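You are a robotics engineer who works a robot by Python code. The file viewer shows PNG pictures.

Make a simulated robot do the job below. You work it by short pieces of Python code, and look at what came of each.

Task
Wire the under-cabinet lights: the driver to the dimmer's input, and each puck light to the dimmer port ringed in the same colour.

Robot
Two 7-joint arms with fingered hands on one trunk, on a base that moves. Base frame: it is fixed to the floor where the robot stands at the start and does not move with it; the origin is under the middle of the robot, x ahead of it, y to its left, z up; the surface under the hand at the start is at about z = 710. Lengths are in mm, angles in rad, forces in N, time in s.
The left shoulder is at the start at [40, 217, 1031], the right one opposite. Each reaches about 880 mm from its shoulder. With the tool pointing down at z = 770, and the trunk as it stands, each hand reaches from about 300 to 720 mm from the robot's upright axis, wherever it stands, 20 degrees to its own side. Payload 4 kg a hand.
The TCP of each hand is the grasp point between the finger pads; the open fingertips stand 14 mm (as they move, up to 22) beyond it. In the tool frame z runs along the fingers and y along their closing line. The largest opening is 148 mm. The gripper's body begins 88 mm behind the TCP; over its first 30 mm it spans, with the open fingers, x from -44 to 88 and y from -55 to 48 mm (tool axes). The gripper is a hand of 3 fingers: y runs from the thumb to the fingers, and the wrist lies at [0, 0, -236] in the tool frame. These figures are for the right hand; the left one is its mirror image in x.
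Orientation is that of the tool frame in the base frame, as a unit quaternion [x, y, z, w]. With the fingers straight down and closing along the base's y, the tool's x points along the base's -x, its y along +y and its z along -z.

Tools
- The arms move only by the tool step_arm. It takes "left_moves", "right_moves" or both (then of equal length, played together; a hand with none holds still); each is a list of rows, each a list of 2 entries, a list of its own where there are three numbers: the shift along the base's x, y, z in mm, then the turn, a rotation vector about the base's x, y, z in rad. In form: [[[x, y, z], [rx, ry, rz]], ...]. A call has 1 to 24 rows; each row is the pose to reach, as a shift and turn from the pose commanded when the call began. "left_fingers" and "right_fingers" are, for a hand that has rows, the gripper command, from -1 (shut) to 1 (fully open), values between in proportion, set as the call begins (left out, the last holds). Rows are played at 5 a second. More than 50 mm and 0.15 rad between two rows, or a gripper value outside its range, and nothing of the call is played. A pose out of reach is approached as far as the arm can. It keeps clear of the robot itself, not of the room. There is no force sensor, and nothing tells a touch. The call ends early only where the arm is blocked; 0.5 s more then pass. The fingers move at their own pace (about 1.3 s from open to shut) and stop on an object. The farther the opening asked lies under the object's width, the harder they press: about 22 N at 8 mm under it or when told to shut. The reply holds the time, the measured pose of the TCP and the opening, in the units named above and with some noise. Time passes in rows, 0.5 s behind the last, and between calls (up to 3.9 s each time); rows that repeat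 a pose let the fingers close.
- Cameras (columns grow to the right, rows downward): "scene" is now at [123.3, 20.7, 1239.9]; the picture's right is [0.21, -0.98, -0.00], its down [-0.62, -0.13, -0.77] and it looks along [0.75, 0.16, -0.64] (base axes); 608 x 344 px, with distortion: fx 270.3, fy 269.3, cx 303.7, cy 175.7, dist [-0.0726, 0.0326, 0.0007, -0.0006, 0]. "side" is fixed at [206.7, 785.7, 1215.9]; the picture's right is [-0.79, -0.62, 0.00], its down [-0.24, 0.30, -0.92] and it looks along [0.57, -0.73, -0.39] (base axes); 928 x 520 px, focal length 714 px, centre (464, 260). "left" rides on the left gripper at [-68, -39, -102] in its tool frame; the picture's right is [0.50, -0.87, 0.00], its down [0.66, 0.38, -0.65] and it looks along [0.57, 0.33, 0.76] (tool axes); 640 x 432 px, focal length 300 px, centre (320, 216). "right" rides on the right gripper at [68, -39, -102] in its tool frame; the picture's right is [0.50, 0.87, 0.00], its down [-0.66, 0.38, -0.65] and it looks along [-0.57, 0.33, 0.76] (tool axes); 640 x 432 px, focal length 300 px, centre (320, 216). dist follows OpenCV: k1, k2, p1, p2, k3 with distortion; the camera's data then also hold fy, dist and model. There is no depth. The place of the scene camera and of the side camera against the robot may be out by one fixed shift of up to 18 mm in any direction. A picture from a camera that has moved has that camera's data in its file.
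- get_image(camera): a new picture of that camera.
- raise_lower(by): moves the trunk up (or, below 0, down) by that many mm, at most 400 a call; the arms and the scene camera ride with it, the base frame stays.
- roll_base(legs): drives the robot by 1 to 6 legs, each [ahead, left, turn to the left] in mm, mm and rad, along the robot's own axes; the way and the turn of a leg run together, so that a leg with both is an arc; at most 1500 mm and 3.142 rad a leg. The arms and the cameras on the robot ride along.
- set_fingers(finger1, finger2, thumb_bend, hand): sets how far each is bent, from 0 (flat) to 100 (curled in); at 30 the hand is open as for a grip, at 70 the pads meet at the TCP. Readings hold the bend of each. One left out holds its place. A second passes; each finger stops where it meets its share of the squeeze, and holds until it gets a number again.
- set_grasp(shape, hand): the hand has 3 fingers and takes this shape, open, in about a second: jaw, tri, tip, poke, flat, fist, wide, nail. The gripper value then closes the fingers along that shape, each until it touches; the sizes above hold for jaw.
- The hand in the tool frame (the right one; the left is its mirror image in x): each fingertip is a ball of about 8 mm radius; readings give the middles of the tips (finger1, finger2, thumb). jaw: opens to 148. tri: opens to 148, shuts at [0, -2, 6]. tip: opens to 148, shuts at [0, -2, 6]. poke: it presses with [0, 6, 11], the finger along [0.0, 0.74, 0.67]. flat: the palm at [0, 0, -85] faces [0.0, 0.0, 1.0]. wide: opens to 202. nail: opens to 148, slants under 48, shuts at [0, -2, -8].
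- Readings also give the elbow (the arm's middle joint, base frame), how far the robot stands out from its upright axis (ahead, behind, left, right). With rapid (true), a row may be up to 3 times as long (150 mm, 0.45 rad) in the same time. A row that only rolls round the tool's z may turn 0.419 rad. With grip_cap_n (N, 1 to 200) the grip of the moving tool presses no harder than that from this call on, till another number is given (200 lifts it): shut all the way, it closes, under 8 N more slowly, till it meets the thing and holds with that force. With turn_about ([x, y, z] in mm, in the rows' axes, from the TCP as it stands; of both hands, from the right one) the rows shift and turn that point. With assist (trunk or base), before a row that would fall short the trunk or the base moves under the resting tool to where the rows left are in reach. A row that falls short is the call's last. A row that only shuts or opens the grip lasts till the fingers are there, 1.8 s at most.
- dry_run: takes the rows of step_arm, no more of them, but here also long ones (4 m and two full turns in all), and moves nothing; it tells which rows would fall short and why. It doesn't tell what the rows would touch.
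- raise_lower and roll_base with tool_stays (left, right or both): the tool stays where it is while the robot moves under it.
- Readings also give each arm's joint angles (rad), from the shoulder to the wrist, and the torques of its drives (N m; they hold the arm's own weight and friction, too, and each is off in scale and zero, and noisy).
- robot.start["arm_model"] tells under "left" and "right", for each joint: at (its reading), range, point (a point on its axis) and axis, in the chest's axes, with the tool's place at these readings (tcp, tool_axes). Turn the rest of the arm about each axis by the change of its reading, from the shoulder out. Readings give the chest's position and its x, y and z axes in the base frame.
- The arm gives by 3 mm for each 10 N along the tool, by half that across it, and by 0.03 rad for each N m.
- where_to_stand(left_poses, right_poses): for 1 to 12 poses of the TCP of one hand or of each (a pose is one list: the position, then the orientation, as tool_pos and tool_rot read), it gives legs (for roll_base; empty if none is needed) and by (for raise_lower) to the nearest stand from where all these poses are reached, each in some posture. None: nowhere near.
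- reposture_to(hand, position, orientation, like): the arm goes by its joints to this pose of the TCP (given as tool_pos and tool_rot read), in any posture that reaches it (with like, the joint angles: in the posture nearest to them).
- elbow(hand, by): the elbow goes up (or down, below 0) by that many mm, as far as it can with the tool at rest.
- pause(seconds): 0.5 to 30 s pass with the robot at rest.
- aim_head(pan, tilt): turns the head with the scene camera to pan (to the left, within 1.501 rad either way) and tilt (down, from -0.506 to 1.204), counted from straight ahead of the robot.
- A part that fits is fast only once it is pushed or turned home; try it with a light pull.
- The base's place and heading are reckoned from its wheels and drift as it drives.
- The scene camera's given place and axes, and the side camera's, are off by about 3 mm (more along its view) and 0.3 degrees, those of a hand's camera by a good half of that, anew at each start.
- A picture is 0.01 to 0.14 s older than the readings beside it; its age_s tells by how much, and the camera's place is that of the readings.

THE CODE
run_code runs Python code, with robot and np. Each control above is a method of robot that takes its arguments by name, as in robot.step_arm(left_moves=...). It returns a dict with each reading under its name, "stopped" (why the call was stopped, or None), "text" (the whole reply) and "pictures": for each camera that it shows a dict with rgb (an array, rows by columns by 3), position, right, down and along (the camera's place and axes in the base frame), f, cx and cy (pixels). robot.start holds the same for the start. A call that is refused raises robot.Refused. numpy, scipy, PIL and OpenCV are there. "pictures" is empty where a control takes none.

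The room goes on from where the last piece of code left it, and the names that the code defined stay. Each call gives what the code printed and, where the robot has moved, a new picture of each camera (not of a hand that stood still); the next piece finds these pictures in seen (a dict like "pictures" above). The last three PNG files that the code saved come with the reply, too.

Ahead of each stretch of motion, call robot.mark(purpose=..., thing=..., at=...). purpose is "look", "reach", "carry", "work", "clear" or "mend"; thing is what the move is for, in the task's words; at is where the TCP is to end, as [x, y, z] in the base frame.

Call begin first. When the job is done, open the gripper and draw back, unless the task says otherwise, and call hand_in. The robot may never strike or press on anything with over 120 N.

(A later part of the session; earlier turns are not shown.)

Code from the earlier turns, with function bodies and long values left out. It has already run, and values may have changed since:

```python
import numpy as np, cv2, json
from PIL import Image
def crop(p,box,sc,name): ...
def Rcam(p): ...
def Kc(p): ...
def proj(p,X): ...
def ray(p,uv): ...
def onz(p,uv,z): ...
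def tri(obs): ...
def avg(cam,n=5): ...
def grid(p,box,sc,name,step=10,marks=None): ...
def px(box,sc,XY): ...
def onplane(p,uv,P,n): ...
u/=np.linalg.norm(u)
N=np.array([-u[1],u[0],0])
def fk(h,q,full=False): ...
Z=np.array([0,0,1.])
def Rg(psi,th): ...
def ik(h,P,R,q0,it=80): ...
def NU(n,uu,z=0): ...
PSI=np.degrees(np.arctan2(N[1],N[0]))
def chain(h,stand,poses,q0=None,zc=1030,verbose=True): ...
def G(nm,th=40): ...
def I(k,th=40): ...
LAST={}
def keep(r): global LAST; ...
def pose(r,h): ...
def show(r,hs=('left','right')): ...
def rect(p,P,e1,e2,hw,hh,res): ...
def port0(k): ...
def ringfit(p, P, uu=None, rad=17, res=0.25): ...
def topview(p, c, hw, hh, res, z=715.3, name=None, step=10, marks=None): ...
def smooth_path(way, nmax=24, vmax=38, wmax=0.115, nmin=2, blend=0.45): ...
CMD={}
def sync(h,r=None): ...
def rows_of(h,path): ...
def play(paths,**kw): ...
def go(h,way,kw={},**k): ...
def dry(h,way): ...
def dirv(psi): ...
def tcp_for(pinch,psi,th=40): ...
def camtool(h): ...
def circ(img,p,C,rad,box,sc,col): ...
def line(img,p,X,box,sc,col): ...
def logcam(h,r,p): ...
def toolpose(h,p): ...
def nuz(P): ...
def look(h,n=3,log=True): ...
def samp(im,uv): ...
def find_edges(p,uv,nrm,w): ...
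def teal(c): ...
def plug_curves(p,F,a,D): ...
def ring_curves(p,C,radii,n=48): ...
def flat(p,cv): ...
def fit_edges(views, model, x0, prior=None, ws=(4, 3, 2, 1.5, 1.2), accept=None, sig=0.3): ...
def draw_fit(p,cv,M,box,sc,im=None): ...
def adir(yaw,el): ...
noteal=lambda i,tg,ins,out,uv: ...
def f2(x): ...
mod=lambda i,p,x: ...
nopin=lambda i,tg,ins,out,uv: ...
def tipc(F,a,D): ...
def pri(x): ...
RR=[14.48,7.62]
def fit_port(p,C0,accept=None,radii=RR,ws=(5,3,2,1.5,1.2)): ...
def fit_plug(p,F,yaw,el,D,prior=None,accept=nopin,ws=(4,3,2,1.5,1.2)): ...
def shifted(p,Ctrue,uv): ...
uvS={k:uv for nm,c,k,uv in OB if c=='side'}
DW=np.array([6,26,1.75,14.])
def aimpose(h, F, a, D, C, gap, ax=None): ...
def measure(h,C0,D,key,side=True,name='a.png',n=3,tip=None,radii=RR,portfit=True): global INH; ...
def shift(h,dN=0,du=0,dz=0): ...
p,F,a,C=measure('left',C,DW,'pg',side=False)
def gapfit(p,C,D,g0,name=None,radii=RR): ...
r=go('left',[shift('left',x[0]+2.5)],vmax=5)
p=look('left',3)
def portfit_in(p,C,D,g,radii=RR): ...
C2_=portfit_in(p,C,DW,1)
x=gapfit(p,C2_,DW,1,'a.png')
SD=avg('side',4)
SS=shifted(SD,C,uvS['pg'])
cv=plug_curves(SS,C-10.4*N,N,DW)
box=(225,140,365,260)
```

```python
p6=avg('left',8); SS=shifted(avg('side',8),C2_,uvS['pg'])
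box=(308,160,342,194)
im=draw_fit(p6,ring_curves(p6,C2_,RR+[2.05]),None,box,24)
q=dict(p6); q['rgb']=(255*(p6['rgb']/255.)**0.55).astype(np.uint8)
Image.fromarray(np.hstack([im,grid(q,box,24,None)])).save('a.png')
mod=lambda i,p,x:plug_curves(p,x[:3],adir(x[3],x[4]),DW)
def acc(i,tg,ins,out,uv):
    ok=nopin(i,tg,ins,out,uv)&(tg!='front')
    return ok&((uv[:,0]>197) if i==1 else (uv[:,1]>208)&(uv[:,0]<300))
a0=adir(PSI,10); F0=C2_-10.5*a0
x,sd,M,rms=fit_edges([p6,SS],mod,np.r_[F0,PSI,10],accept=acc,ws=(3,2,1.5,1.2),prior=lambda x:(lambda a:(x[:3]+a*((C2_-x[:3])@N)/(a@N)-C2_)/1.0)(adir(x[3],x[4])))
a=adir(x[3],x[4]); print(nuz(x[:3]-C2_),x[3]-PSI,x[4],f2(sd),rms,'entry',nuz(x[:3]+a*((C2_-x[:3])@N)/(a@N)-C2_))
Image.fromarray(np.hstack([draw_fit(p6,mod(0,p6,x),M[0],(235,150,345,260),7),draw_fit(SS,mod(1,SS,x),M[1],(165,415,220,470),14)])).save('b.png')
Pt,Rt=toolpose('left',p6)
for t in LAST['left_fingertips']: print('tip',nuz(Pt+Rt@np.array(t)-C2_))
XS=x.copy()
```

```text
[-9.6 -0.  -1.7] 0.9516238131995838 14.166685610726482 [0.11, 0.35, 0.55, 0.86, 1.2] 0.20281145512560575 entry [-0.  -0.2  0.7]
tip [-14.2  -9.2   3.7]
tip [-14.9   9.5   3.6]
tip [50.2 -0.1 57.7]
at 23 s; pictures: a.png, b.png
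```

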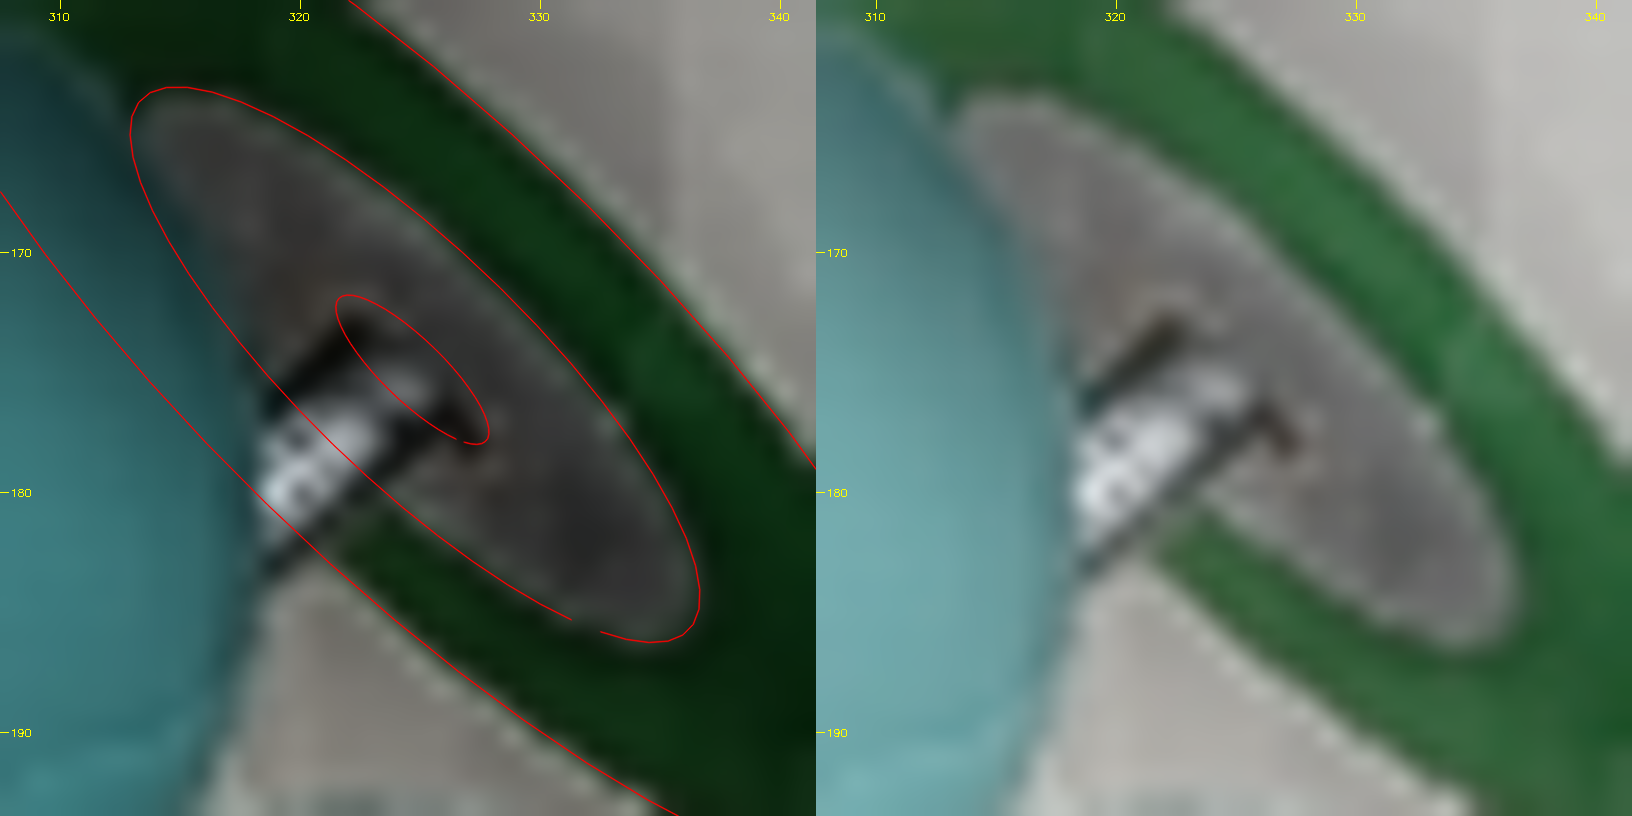

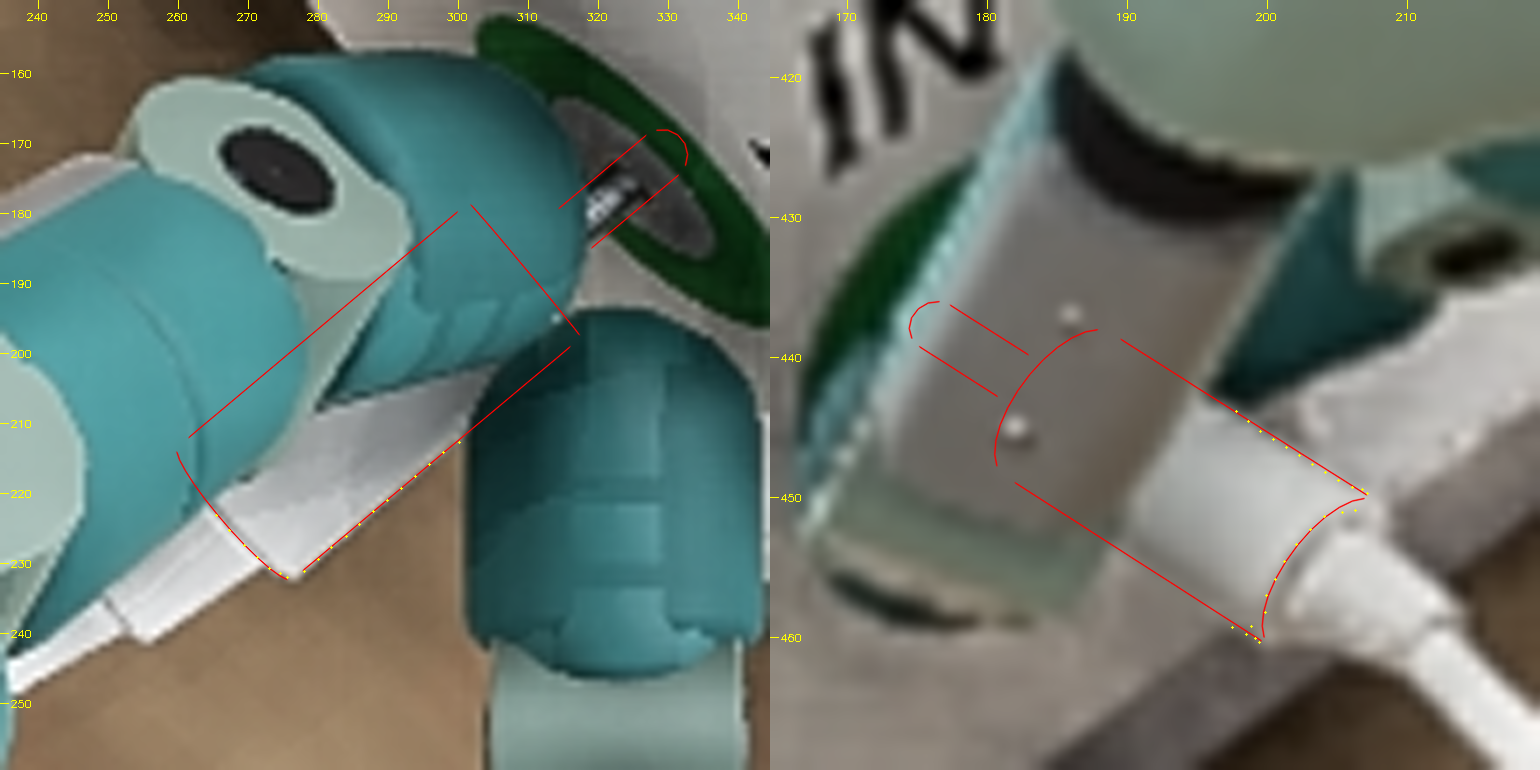

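```python
robot.mark(purpose='mend',thing="plug in the green puck's socket",at=tcp_for(C2_+NU(-39.5,0,-10),PSI,52)[0].tolist())
r=keep(robot.set_fingers(finger1=63,finger2=63,hand='left')); show(r,['left']); print(r['left_joint torques'],r['chest position'])
p=look('left',4); C3=portfit_in(p,C,DW,10)
SS=shifted(avg('side',4),C3,uvS['pg'])
F0=XS[:3]-C2_+C3
Image.fromarray(np.hstack([draw_fit(p,plug_curves(p,F0,adir(XS[3],XS[4]),DW),None,(235,150,345,260),7),draw_fit(SS,plug_curves(SS,F0,adir(XS[3],XS[4]),DW),None,(165,415,220,470),14)])).save('b.png')
```

```text
t 24.8 stopped None
left [803.2, 484.2, 776.9] [0.716, -0.617, 0.214, -0.248] w 73.8 bend [63.0, 63.0, 36.0] 
   tips [[-17.2, 11.4, 5.8], [17.8, 9.8, 6.2], [0.4, -76.0, 5.2]] 
   q [1.271, 0.813, -1.237, 1.234, -2.37, 1.148, 0.108] elbow [376.0, 486.9, 959.6]
[18.09, 1.76, 6.0, -0.08, -0.41, -0.55, -0.03] [168.6, -19.1, 1031.5]
left tcp(cam) [ 878.5 -333.2  777.4] err [ 0.1 -2.6  0.5] rot mrad NUz [-0.7 -0.8  3.2] pinch [ 875.6 -333.3  767.4]
 port [ 889.1 -331.2  764. ] [0.12, 0.14, 0.26] rms 0.17
at 25 s; pictures: scene, left, side, b.png
```

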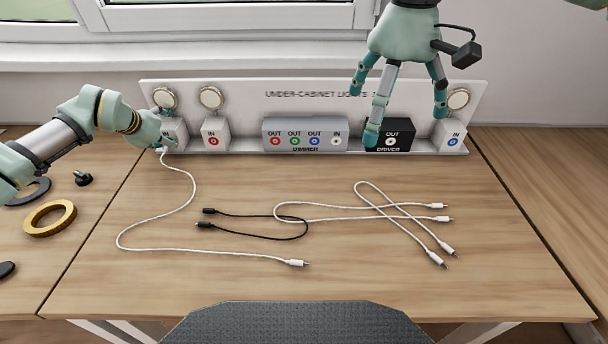

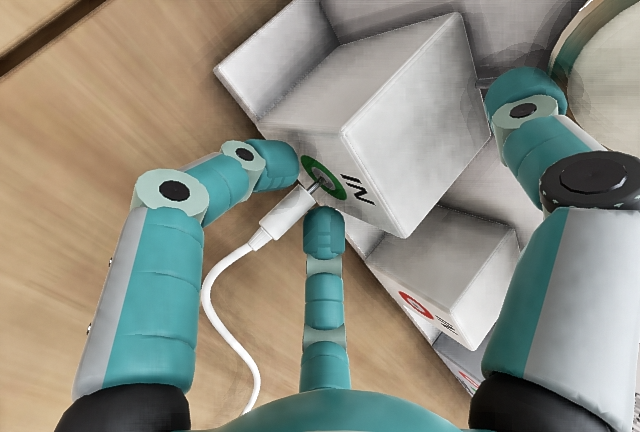

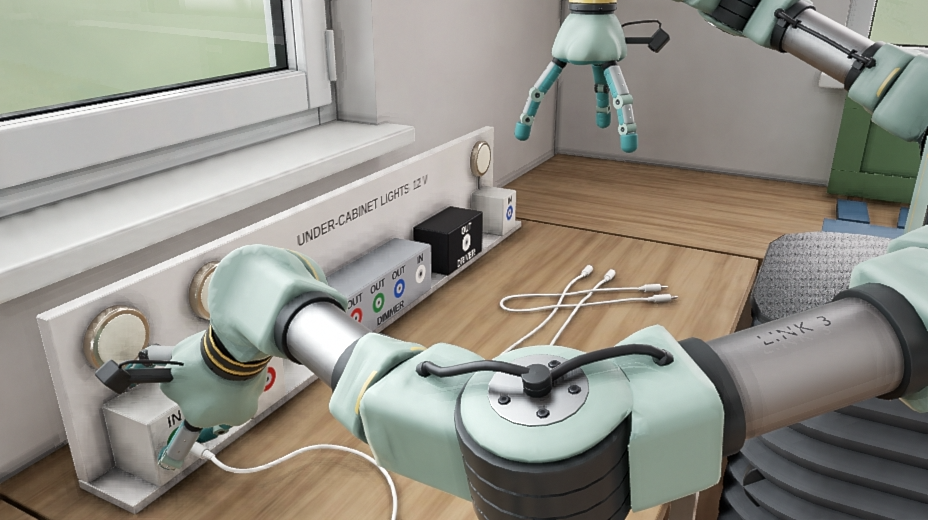

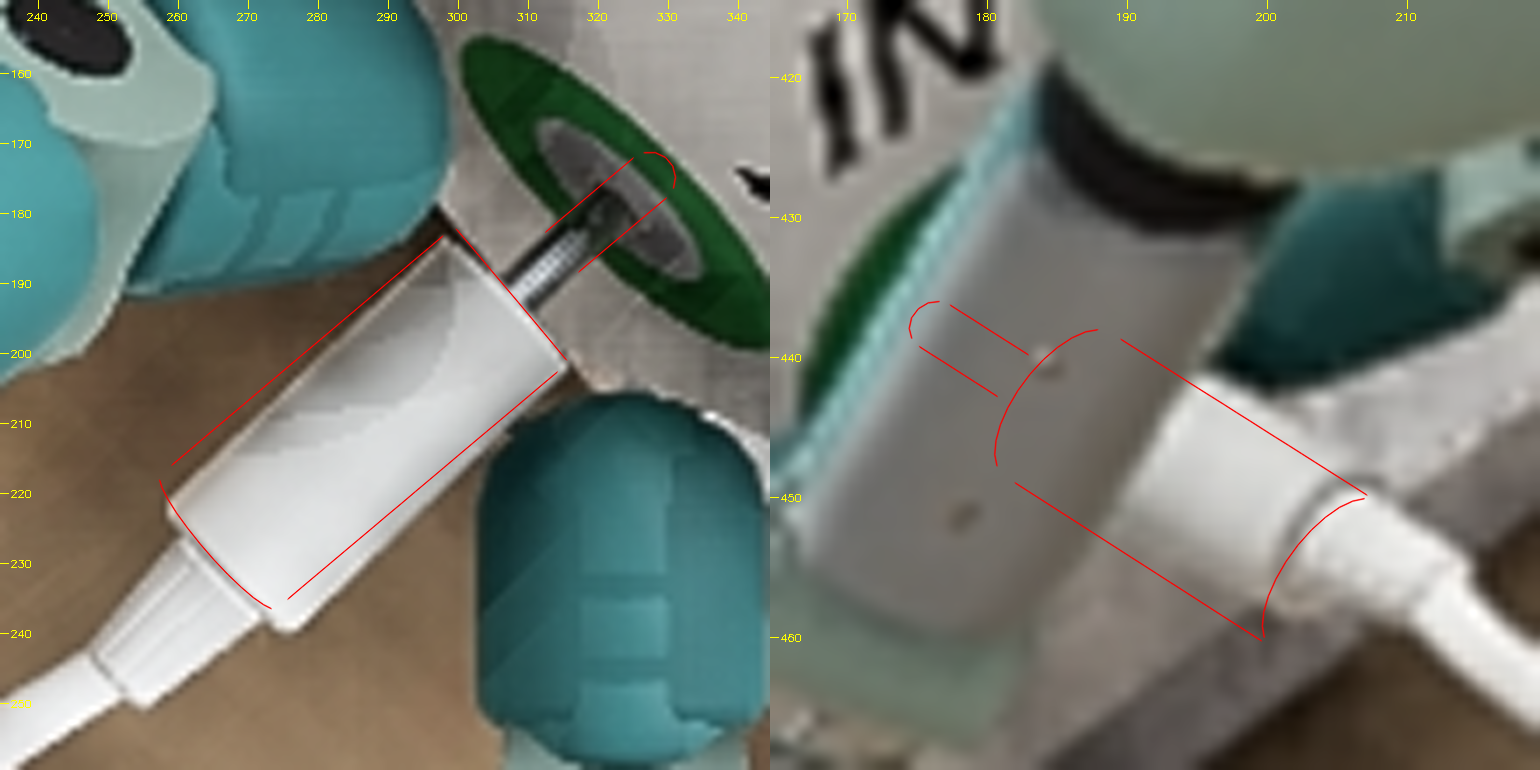

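```python
def force(h,r1,t0):
    q=np.array(r1[h+'_joint angles']); P,R,pts,ax=fk(h,q,True); Rc=np.array(r1['chest axes']).T
    J=np.cross(ax,P-pts)/1000; d=np.array(r1[h+'_joint torques'])-np.array(t0); w=np.array([1,1,1.5,1.5,4,4,1])
    f=np.linalg.lstsq(J*w[:,None],d*w,rcond=None)[0]; return nuz(Rc@f),d-J@f
rr=dict(r); rr['left_joint torques']=[17.76, 0.18, 5.53, -0.29, -0.41, -0.97, -0.02]; print('force by hand',force('left',rr,r['left_joint torques']))
def acc(i,tg,ins,out,uv):
    ok=nopin(i,tg,ins,out,uv)
    return ok&((uv[:,0]>197)&(tg!='front')) if i==1 else ok
a0=adir(PSI+2,9); F0=C3-10.3*a0
x,sd,M,rms=fit_edges([p,SS],mod,np.r_[F0,PSI+2,9],accept=acc,ws=(3,2,1.5,1.2),prior=lambda x:(lambda a:(x[:3]+a*((C3-x[:3])@N)/(a@N)-C3)/0.7)(adir(x[3],x[4])))
a=adir(x[3],x[4]); print(nuz(x[:3]-C3),x[3]-PSI,x[4],f2(sd),rms,'entry',nuz(x[:3]+a*((C3-x[:3])@N)/(a@N)-C3))
Image.fromarray(np.hstack([draw_fit(p,mod(0,p,x),M[0],(235,150,345,260),7),draw_fit(SS,mod(1,SS,x),M[1],(165,415,220,470),14)])).save('b.png')
XS=x.copy()
```

```text
force by hand (array([ 4.7,  0.9, -2.7]), array([ 0.3, -0.1, -0.2, -0.1,  0. ,  0. ,  0. ]))
[-10.3  -0.1  -1.4] 1.0467127595118981 7.275431326344275 [0.05, 0.16, 0.27, 0.4, 0.62] 0.19311149062899585 entry [ 0.  -0.3 -0. ]
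at 25 s; pictures: b.png
```

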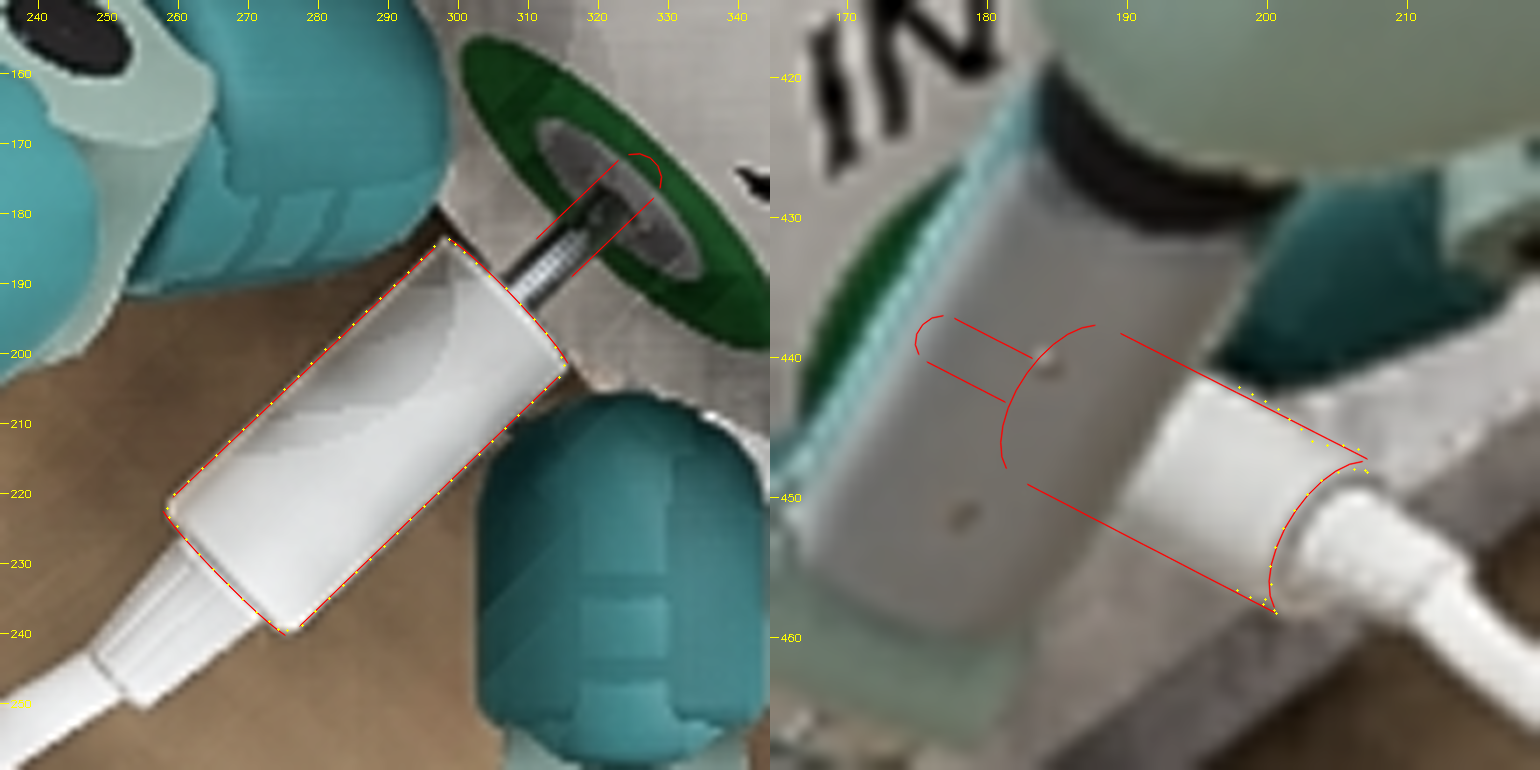

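```python
PIN2=np.array([-1.0,5.5,7.8])
Pt,Rt=toolpose('left',p); err=Pt-CMD['left'][0]
tipm=XS[:3]-30.5*a-Z*0.5; Rn=Rg(PSI+1,47)
r=go('left',[(tipm-Rn@PIN2-err,Rn)],vmax=9,wmax=0.05)
p=look('left',3); Pt,Rt=toolpose('left',p); C4=portfit_in(p,C3,DW,10)
x,sd,M,rms=fit_plug(p,XS[:3]-C3+C4,XS[3],XS[4],DW,prior=lambda x:(lambda a:(x[:3]+a*((C4-x[:3])@N)/(a@N)-C4)/0.3)(adir(x[3],x[4])))
a=adir(x[3],x[4]); print(nuz(x[:3]-C4),x[3]-PSI,x[4],f2(sd),rms); print('pinch rel rim',nuz(Pt+Rt@PIN2-(x[:3]-26*a)))
Image.fromarray(draw_fit(p,mod(0,p,x),M[0],(240,100,420,260),6)).save('a.png')
```

```text
left at [771.6 475.2 768.9] NUz [ 844.4 -328.8  768.9] err NUz [-2.1 -1.7  1.8] rot mrad [-1.8  0.3 -5.9] t 26.4
left tcp(cam) [ 846.6 -328.6  767.7] err [ 0.1 -1.6  0.7] rot mrad NUz [-1.6 -2.1 -3. ] pinch [ 845.2 -328.6  757.5]
 port [ 888.3 -331.1  763.9] [0.18, 0.08, 0.17] rms 0.16
[-10.5  -0.1  -1. ] 1.5230274712591712 8.310887149725353 [0.26, 0.11, 0.22, 0.4, 0.68] 0.21102699331248984
pinch rel rim [-3.6  0.9 -0.8]
at 26 s; pictures: scene, left, side, a.png
```

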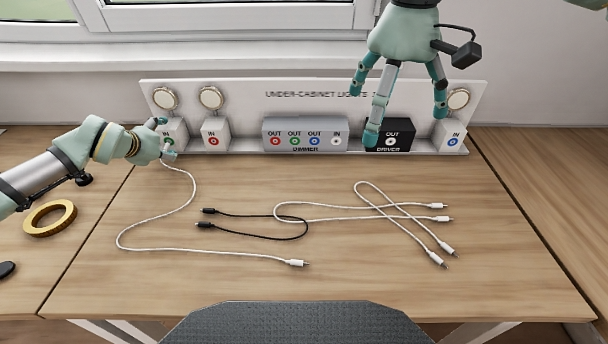

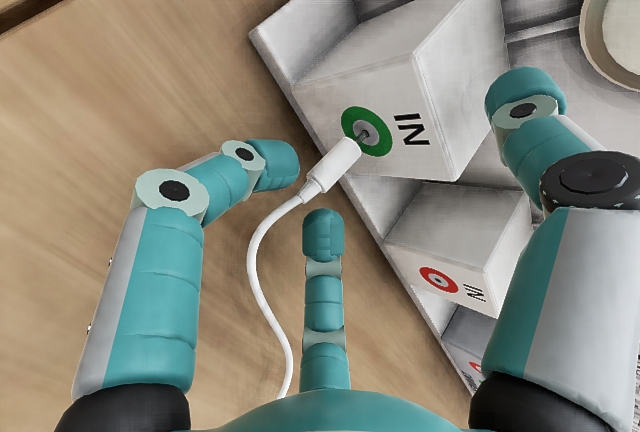

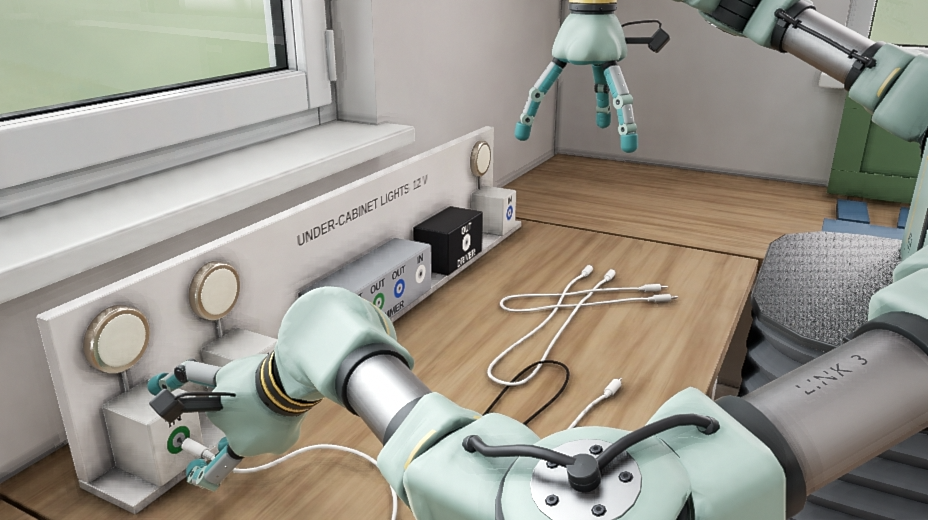

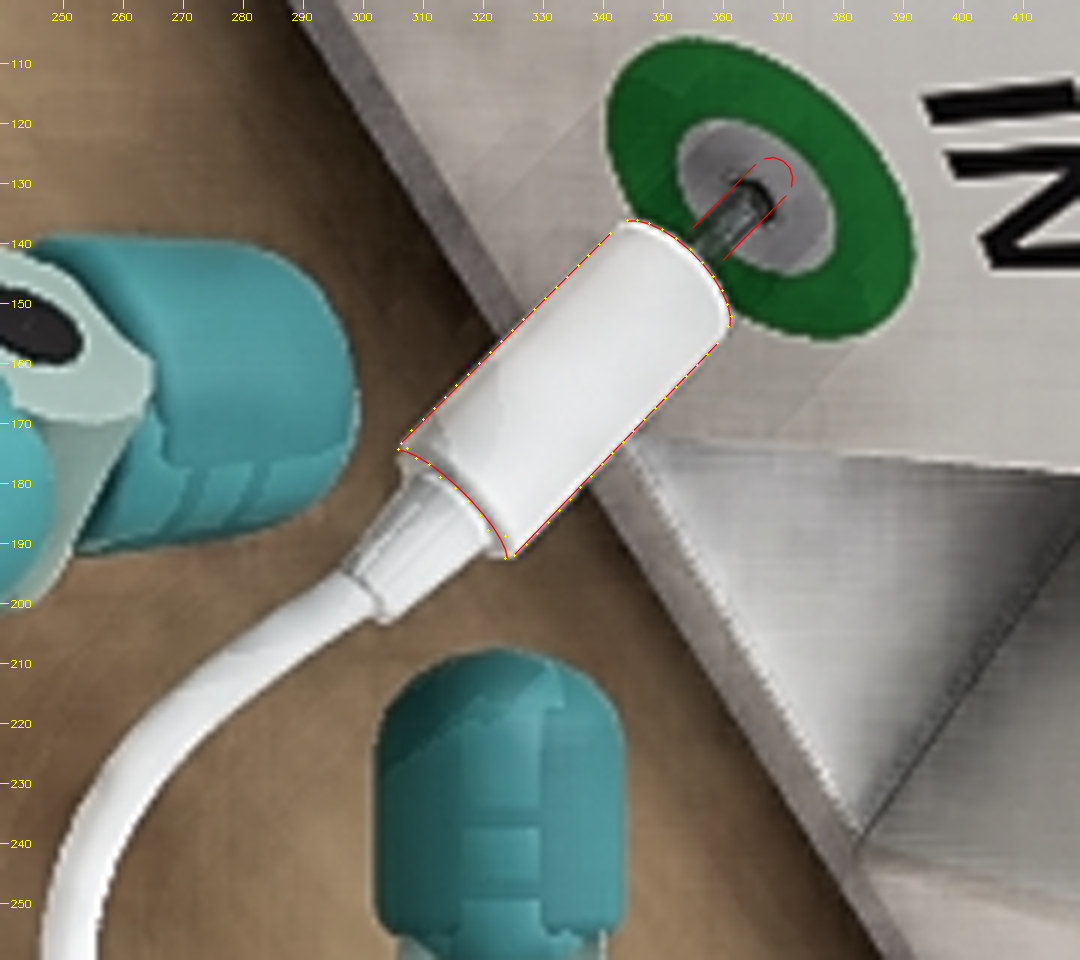

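```python
T0=LAST['left_joint torques']
r=keep(robot.set_fingers(finger1=76,finger2=76,hand='left')); show(r,['left']); print(force('left',r,T0))
def inhole(h,C,F,yaw,el,D,name='a.png',radii=RR):
    p=look(h,3); Pt,Rt=toolpose(h,p); Cn=portfit_in(p,C,D,max(0,(C-F)@N),radii)
    x,sd,M,rms=fit_plug(p,F-C+Cn,yaw,el,D,prior=lambda x:(lambda a:np.r_[(x[:3]+a*((Cn-x[:3])@N)/(a@N)-Cn)/0.3,(x[3]-yaw)/4,(x[4]-el)/4])(adir(x[3],x[4])))
    a=adir(x[3],x[4]); tm=Pt+Rt@np.mean(LAST[h+'_fingertips'][:2],0)
    print(' face-port',f2(nuz(x[:3]-Cn)),'yaw %.1f el %.1f'%(x[3]-PSI,x[4]),f2(sd),'rms %.2f'%rms,'| tips rel rim',nuz(tm-(x[:3]-D[1]*a)))
    c=proj(p,x[:3]-12*a).round().astype(int); box=(c[0]-65,c[1]-65,c[0]+65,c[1]+65)
    Image.fromarray(np.hstack([draw_fit(p,plug_curves(p,x[:3],a,D)+ring_curves(p,Cn,radii),M[0],box,6),grid(p,box,6,None)])).save(name)
    return p,Cn,x
p,C5,x=inhole('left',C4,x[:3],x[3],x[4],DW)
```

```text
t 27.6 stopped None
left [772.8, 473.4, 768.2] [0.71, -0.582, 0.253, -0.306] w 63.3 bend [71.0, 71.0, 36.0] 
   tips [[-8.9, 0.5, 2.8], [8.4, 2.3, 3.3], [0.4, -76.0, 5.2]] 
   q [1.122, 0.935, -1.189, 1.529, -2.627, 1.056, 0.452] elbow [331.2, 512.1, 936.5]
(array([ 3.8,  0.4, -0.3]), array([ 0.3, -0. , -0.1, -0.2,  0.1, -0. , -0.1]))
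left tcp(cam) [ 846.2 -328.6  768.2] err [-0.3 -1.6  1.2] rot mrad NUz [-1.8 -4.2 -3.5] pinch [ 844.8 -328.6  758. ]
 port [ 889.  -330.8  764.8] [0.17, 0.08, 0.16] rms 0.14
 face-port [-9.76, 0.58, -0.24] yaw 3.2 el 1.9 [0.29, 0.11, 0.25, 0.57, 0.67] rms 0.14 | tips rel rim [-5.9 -0.2  1.4]
at 28 s; pictures: scene, left, side, a.png
```

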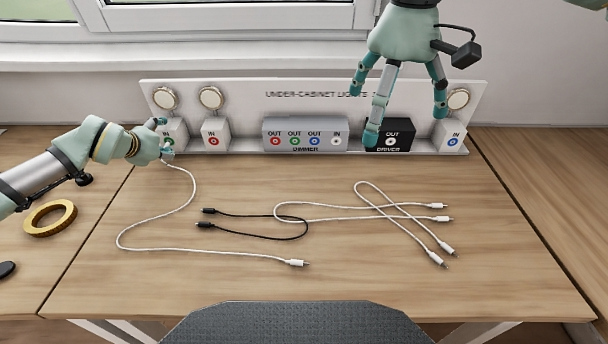

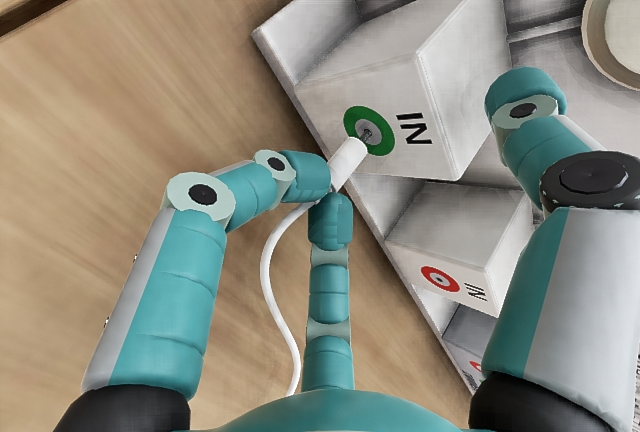

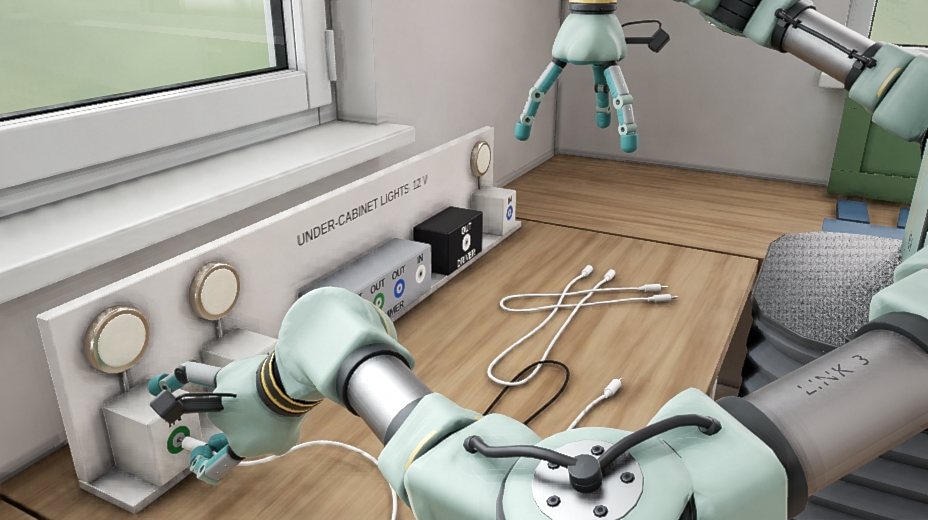

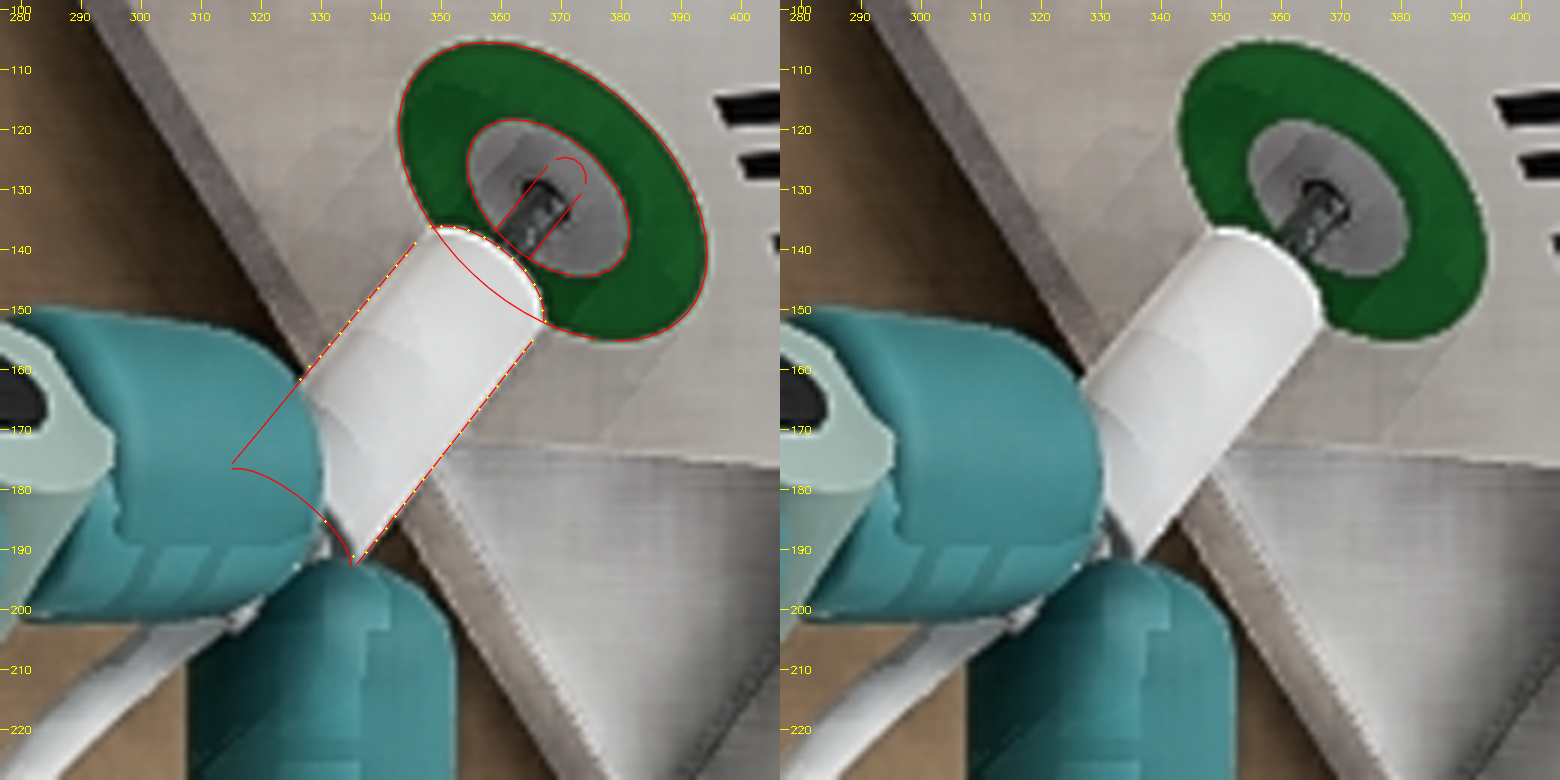

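```python
robot.mark(purpose='work',thing="plug into the green puck's socket",at=shift('left',12,-2,1)[0].tolist())
r=go('left',[shift('left',1,-1.8,0.7),shift('left',6,-1.8,0.7)],vmax=3); show(r,['left']); print(force('left',r,T0))
p,C5,x=inhole('left',C5,x[:3]+3*N,PSI,0,DW)
```

```text
left at [777.1 477.4 767.4] NUz [ 850.2 -330.   767.4] err NUz [-2.2 -1.1 -0.4] rot mrad [-2.9  5.9 -4.5] t 28.9
t 28.9 stopped None
left [777.1, 477.4, 767.4] [0.709, -0.583, 0.252, -0.305] w 63.5 bend [71.0, 71.0, 36.0] 
   tips [[-8.4, 2.4, 2.6], [9.3, 3.8, 2.5], [0.4, -76.0, 5.2]] 
   q [1.127, 0.923, -1.187, 1.499, -2.611, 1.045, 0.433] elbow [332.0, 510.1, 937.2]
(array([ 6.8,  0.6, -0.4]), array([ 1.4, -0.4, -0.4, -0.5,  0.1,  0.1, -0.1]))
left tcp(cam) [ 850.1 -330.9  767.2] err [-2.4 -2.  -0.6] rot mrad NUz [-1.7 -6.9 -3.3] pinch [ 848.7 -330.8  757. ]
 port [ 888.6 -331.1  764.1] [0.18, 0.09, 0.17] rms 0.16
 face-port [-6.6, -0.25, -0.25] yaw -2.2 el 0.1 [0.26, 0.11, 0.23, 0.42, 0.45] rms 0.11 | tips rel rim [-6.2  1.9 -0.6]
at 29 s; pictures: scene, left, side, a.png
```

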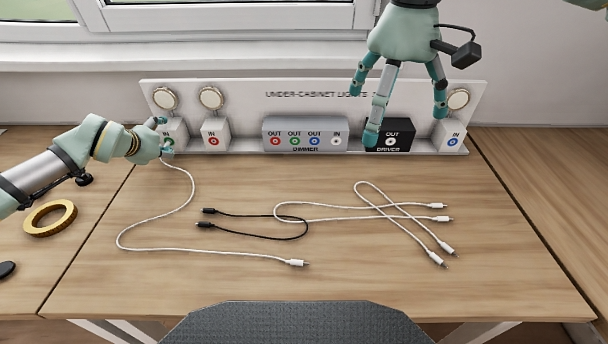

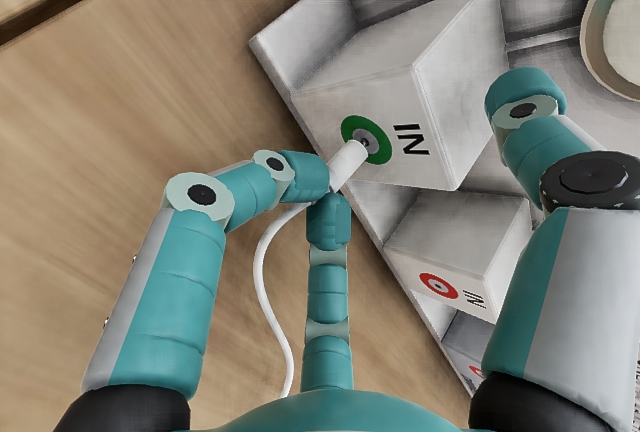

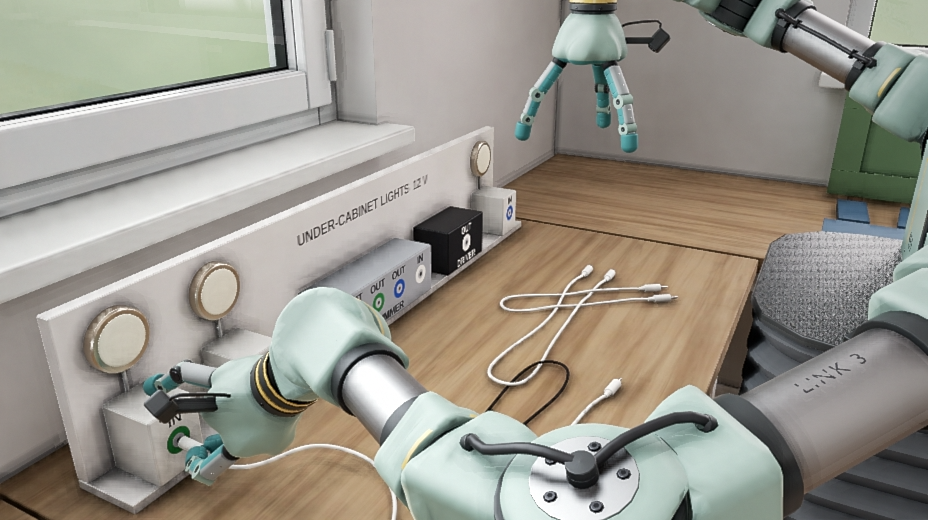

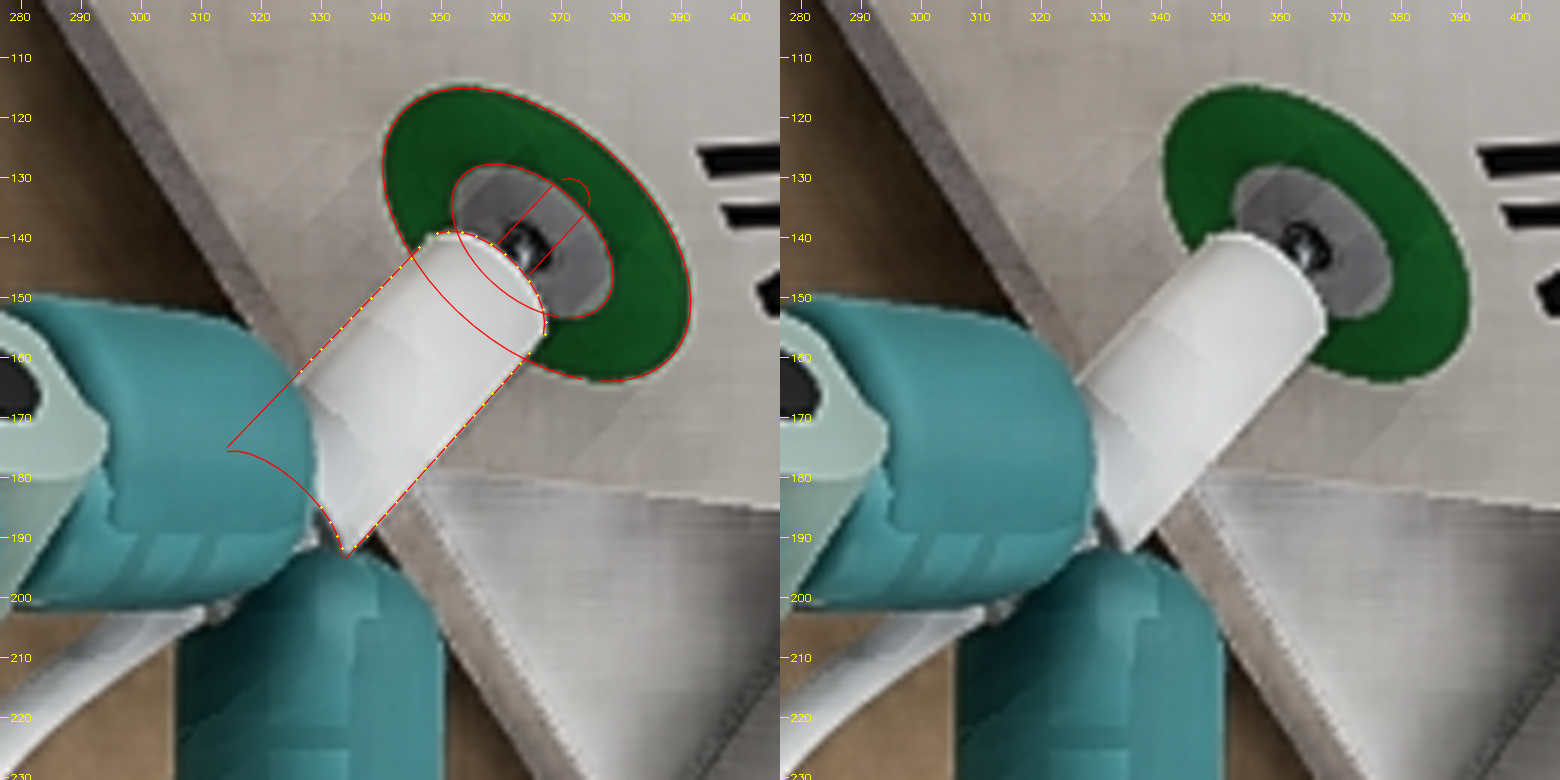

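```python
r=go('left',[shift('left',9.5,0.9,0)],vmax=3.5); show(r,['left']); print(force('left',r,T0))
p,C5,x=inhole('left',C5,C5-1*N,PSI,0,DW)
```

```text
left at [781.8 478.9 769. ] NUz [ 855.1 -330.6  769. ] err NUz [-6.9 -2.6  1.2] rot mrad [-8.4 11.7 -0.5] t 30.2
t 30.2 stopped None
left [781.8, 478.9, 769.0] [0.712, -0.582, 0.251, -0.302] w 66.8 bend [70.0, 70.0, 36.0] 
   tips [[-7.7, 5.0, 2.7], [8.9, 5.6, 3.2], [0.4, -76.0, 5.2]] 
   q [1.14, 0.902, -1.189, 1.461, -2.594, 1.047, 0.41] elbow [339.7, 504.1, 941.4]
(array([21.,  1., -3.]), array([ 1.5, -0.7, -0.4, -0.5,  0.1,  0.2, -0.1]))
left tcp(cam) [ 855.8 -330.   767.5] err [-6.2 -2.  -0.2] rot mrad NUz [ -3.  -13.9  -0.2] pinch [ 854.3 -329.9  757.3]
 port [ 889.  -330.6  763.4] [0.17, 0.09, 0.18] rms 0.15
 face-port [1.49, -0.16, 0.04] yaw -0.6 el 4.7 [0.22, 0.1, 0.2, 0.37, 0.52] rms 0.21 | tips rel rim [-10.3   1.7   0.4]
at 30 s; pictures: scene, left, side, a.png
```

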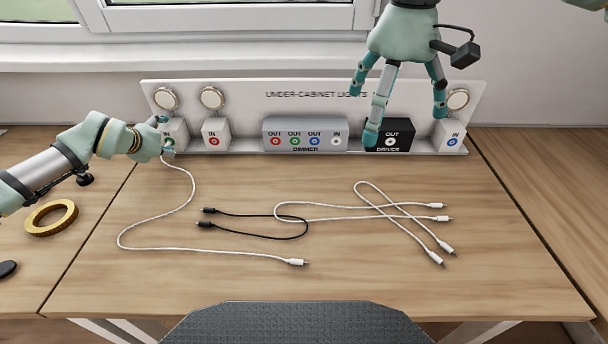

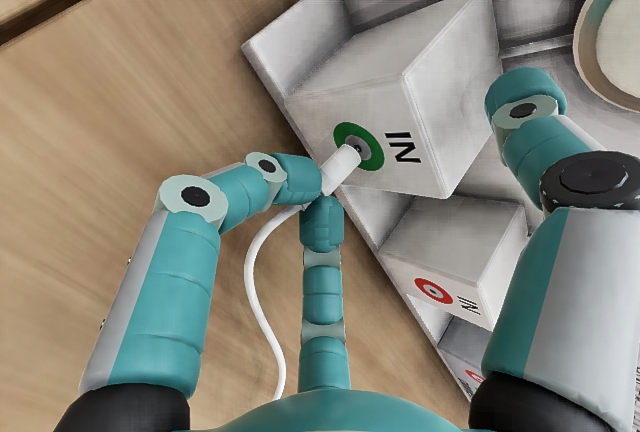

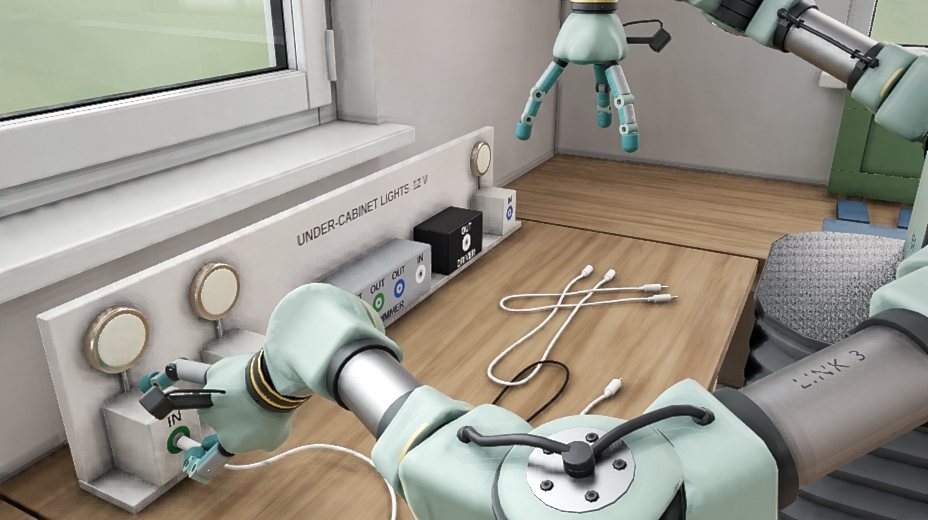

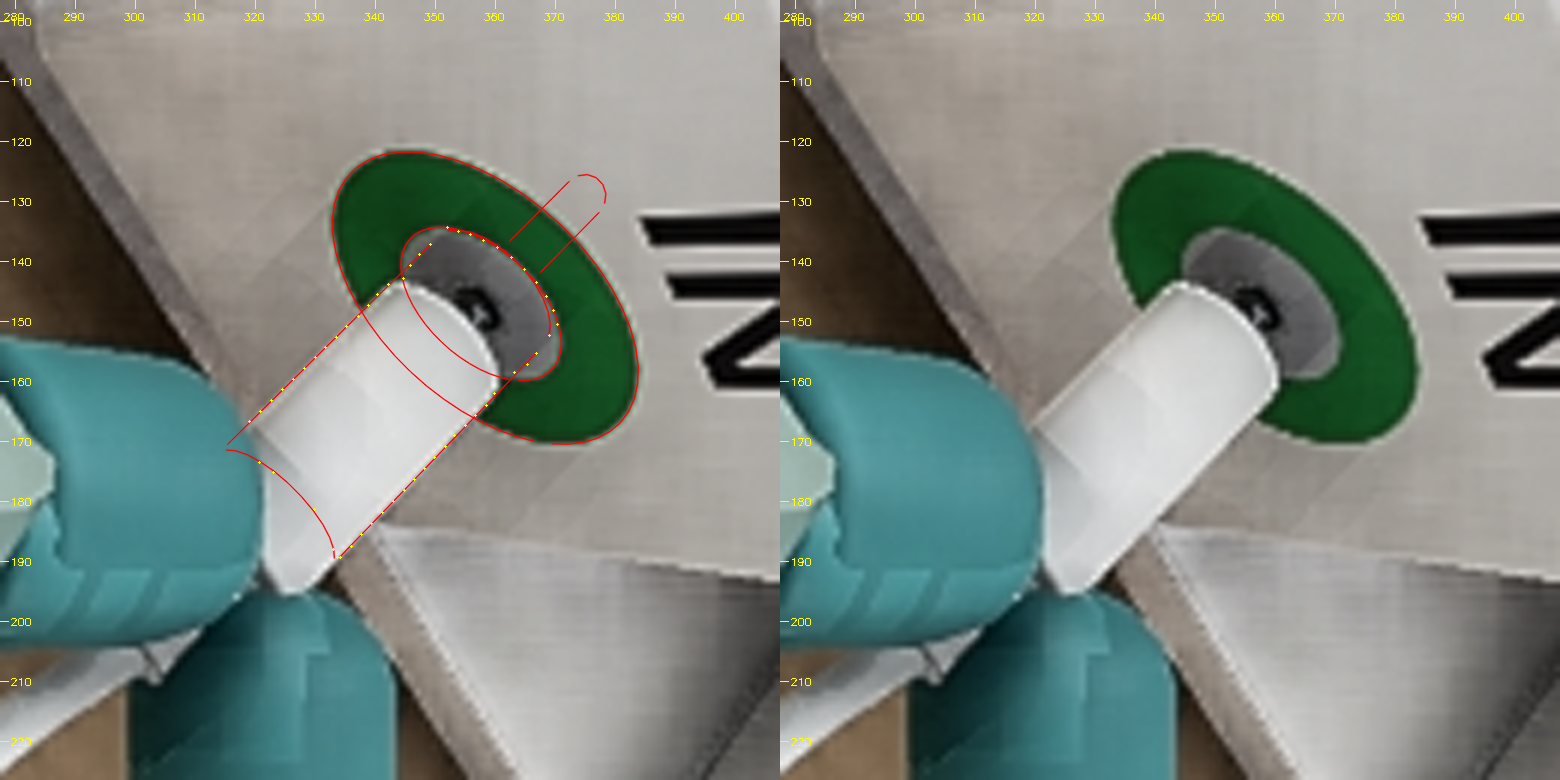

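```python
p=avg('left',6); SS=shifted(avg('side',8),C5,uvS['pg'])
def acc(i,tg,ins,out,uv):
    ok=nopin(i,tg,ins,out,uv)
    return ok&(tg!='rear')&(uv[:,0]<194) if i==1 else ok
x,sd,M,rms=fit_edges([p,SS],mod,np.r_[C5-6*N,PSI,4],accept=acc,ws=(3,2,1.5,1.2),prior=lambda x:(lambda a:(x[:3]+a*((C5-x[:3])@N)/(a@N)-C5)/0.4)(adir(x[3],x[4])))
a=adir(x[3],x[4]); print(nuz(x[:3]-C5),x[3]-PSI,x[4],f2(sd),rms,'entry',nuz(x[:3]+a*((C5-x[:3])@N)/(a@N)-C5))
Image.fromarray(np.hstack([draw_fit(p,mod(0,p,x),M[0],(290,110,400,220),7),draw_fit(SS,mod(1,SS,x),M[1],(160,415,215,470),14)])).save('b.png')
box=(340,132,374,166); q=dict(p); q['rgb']=(255*(p['rgb']/255.)**0.55).astype(np.uint8)
Image.fromarray(np.hstack([draw_fit(p,ring_curves(p,C5,RR+[2.05]),None,box,24),grid(q,box,24,None)])).save('a.png')
```

```text
[-5.2 -0.3 -0.5] -2.440004165214533 1.3648173653396725 [0.23, 0.11, 0.2, 0.45, 0.54] 0.14732254151642396 entry [-0.  -0.  -0.4]
at 30 s; pictures: b.png, a.png
```

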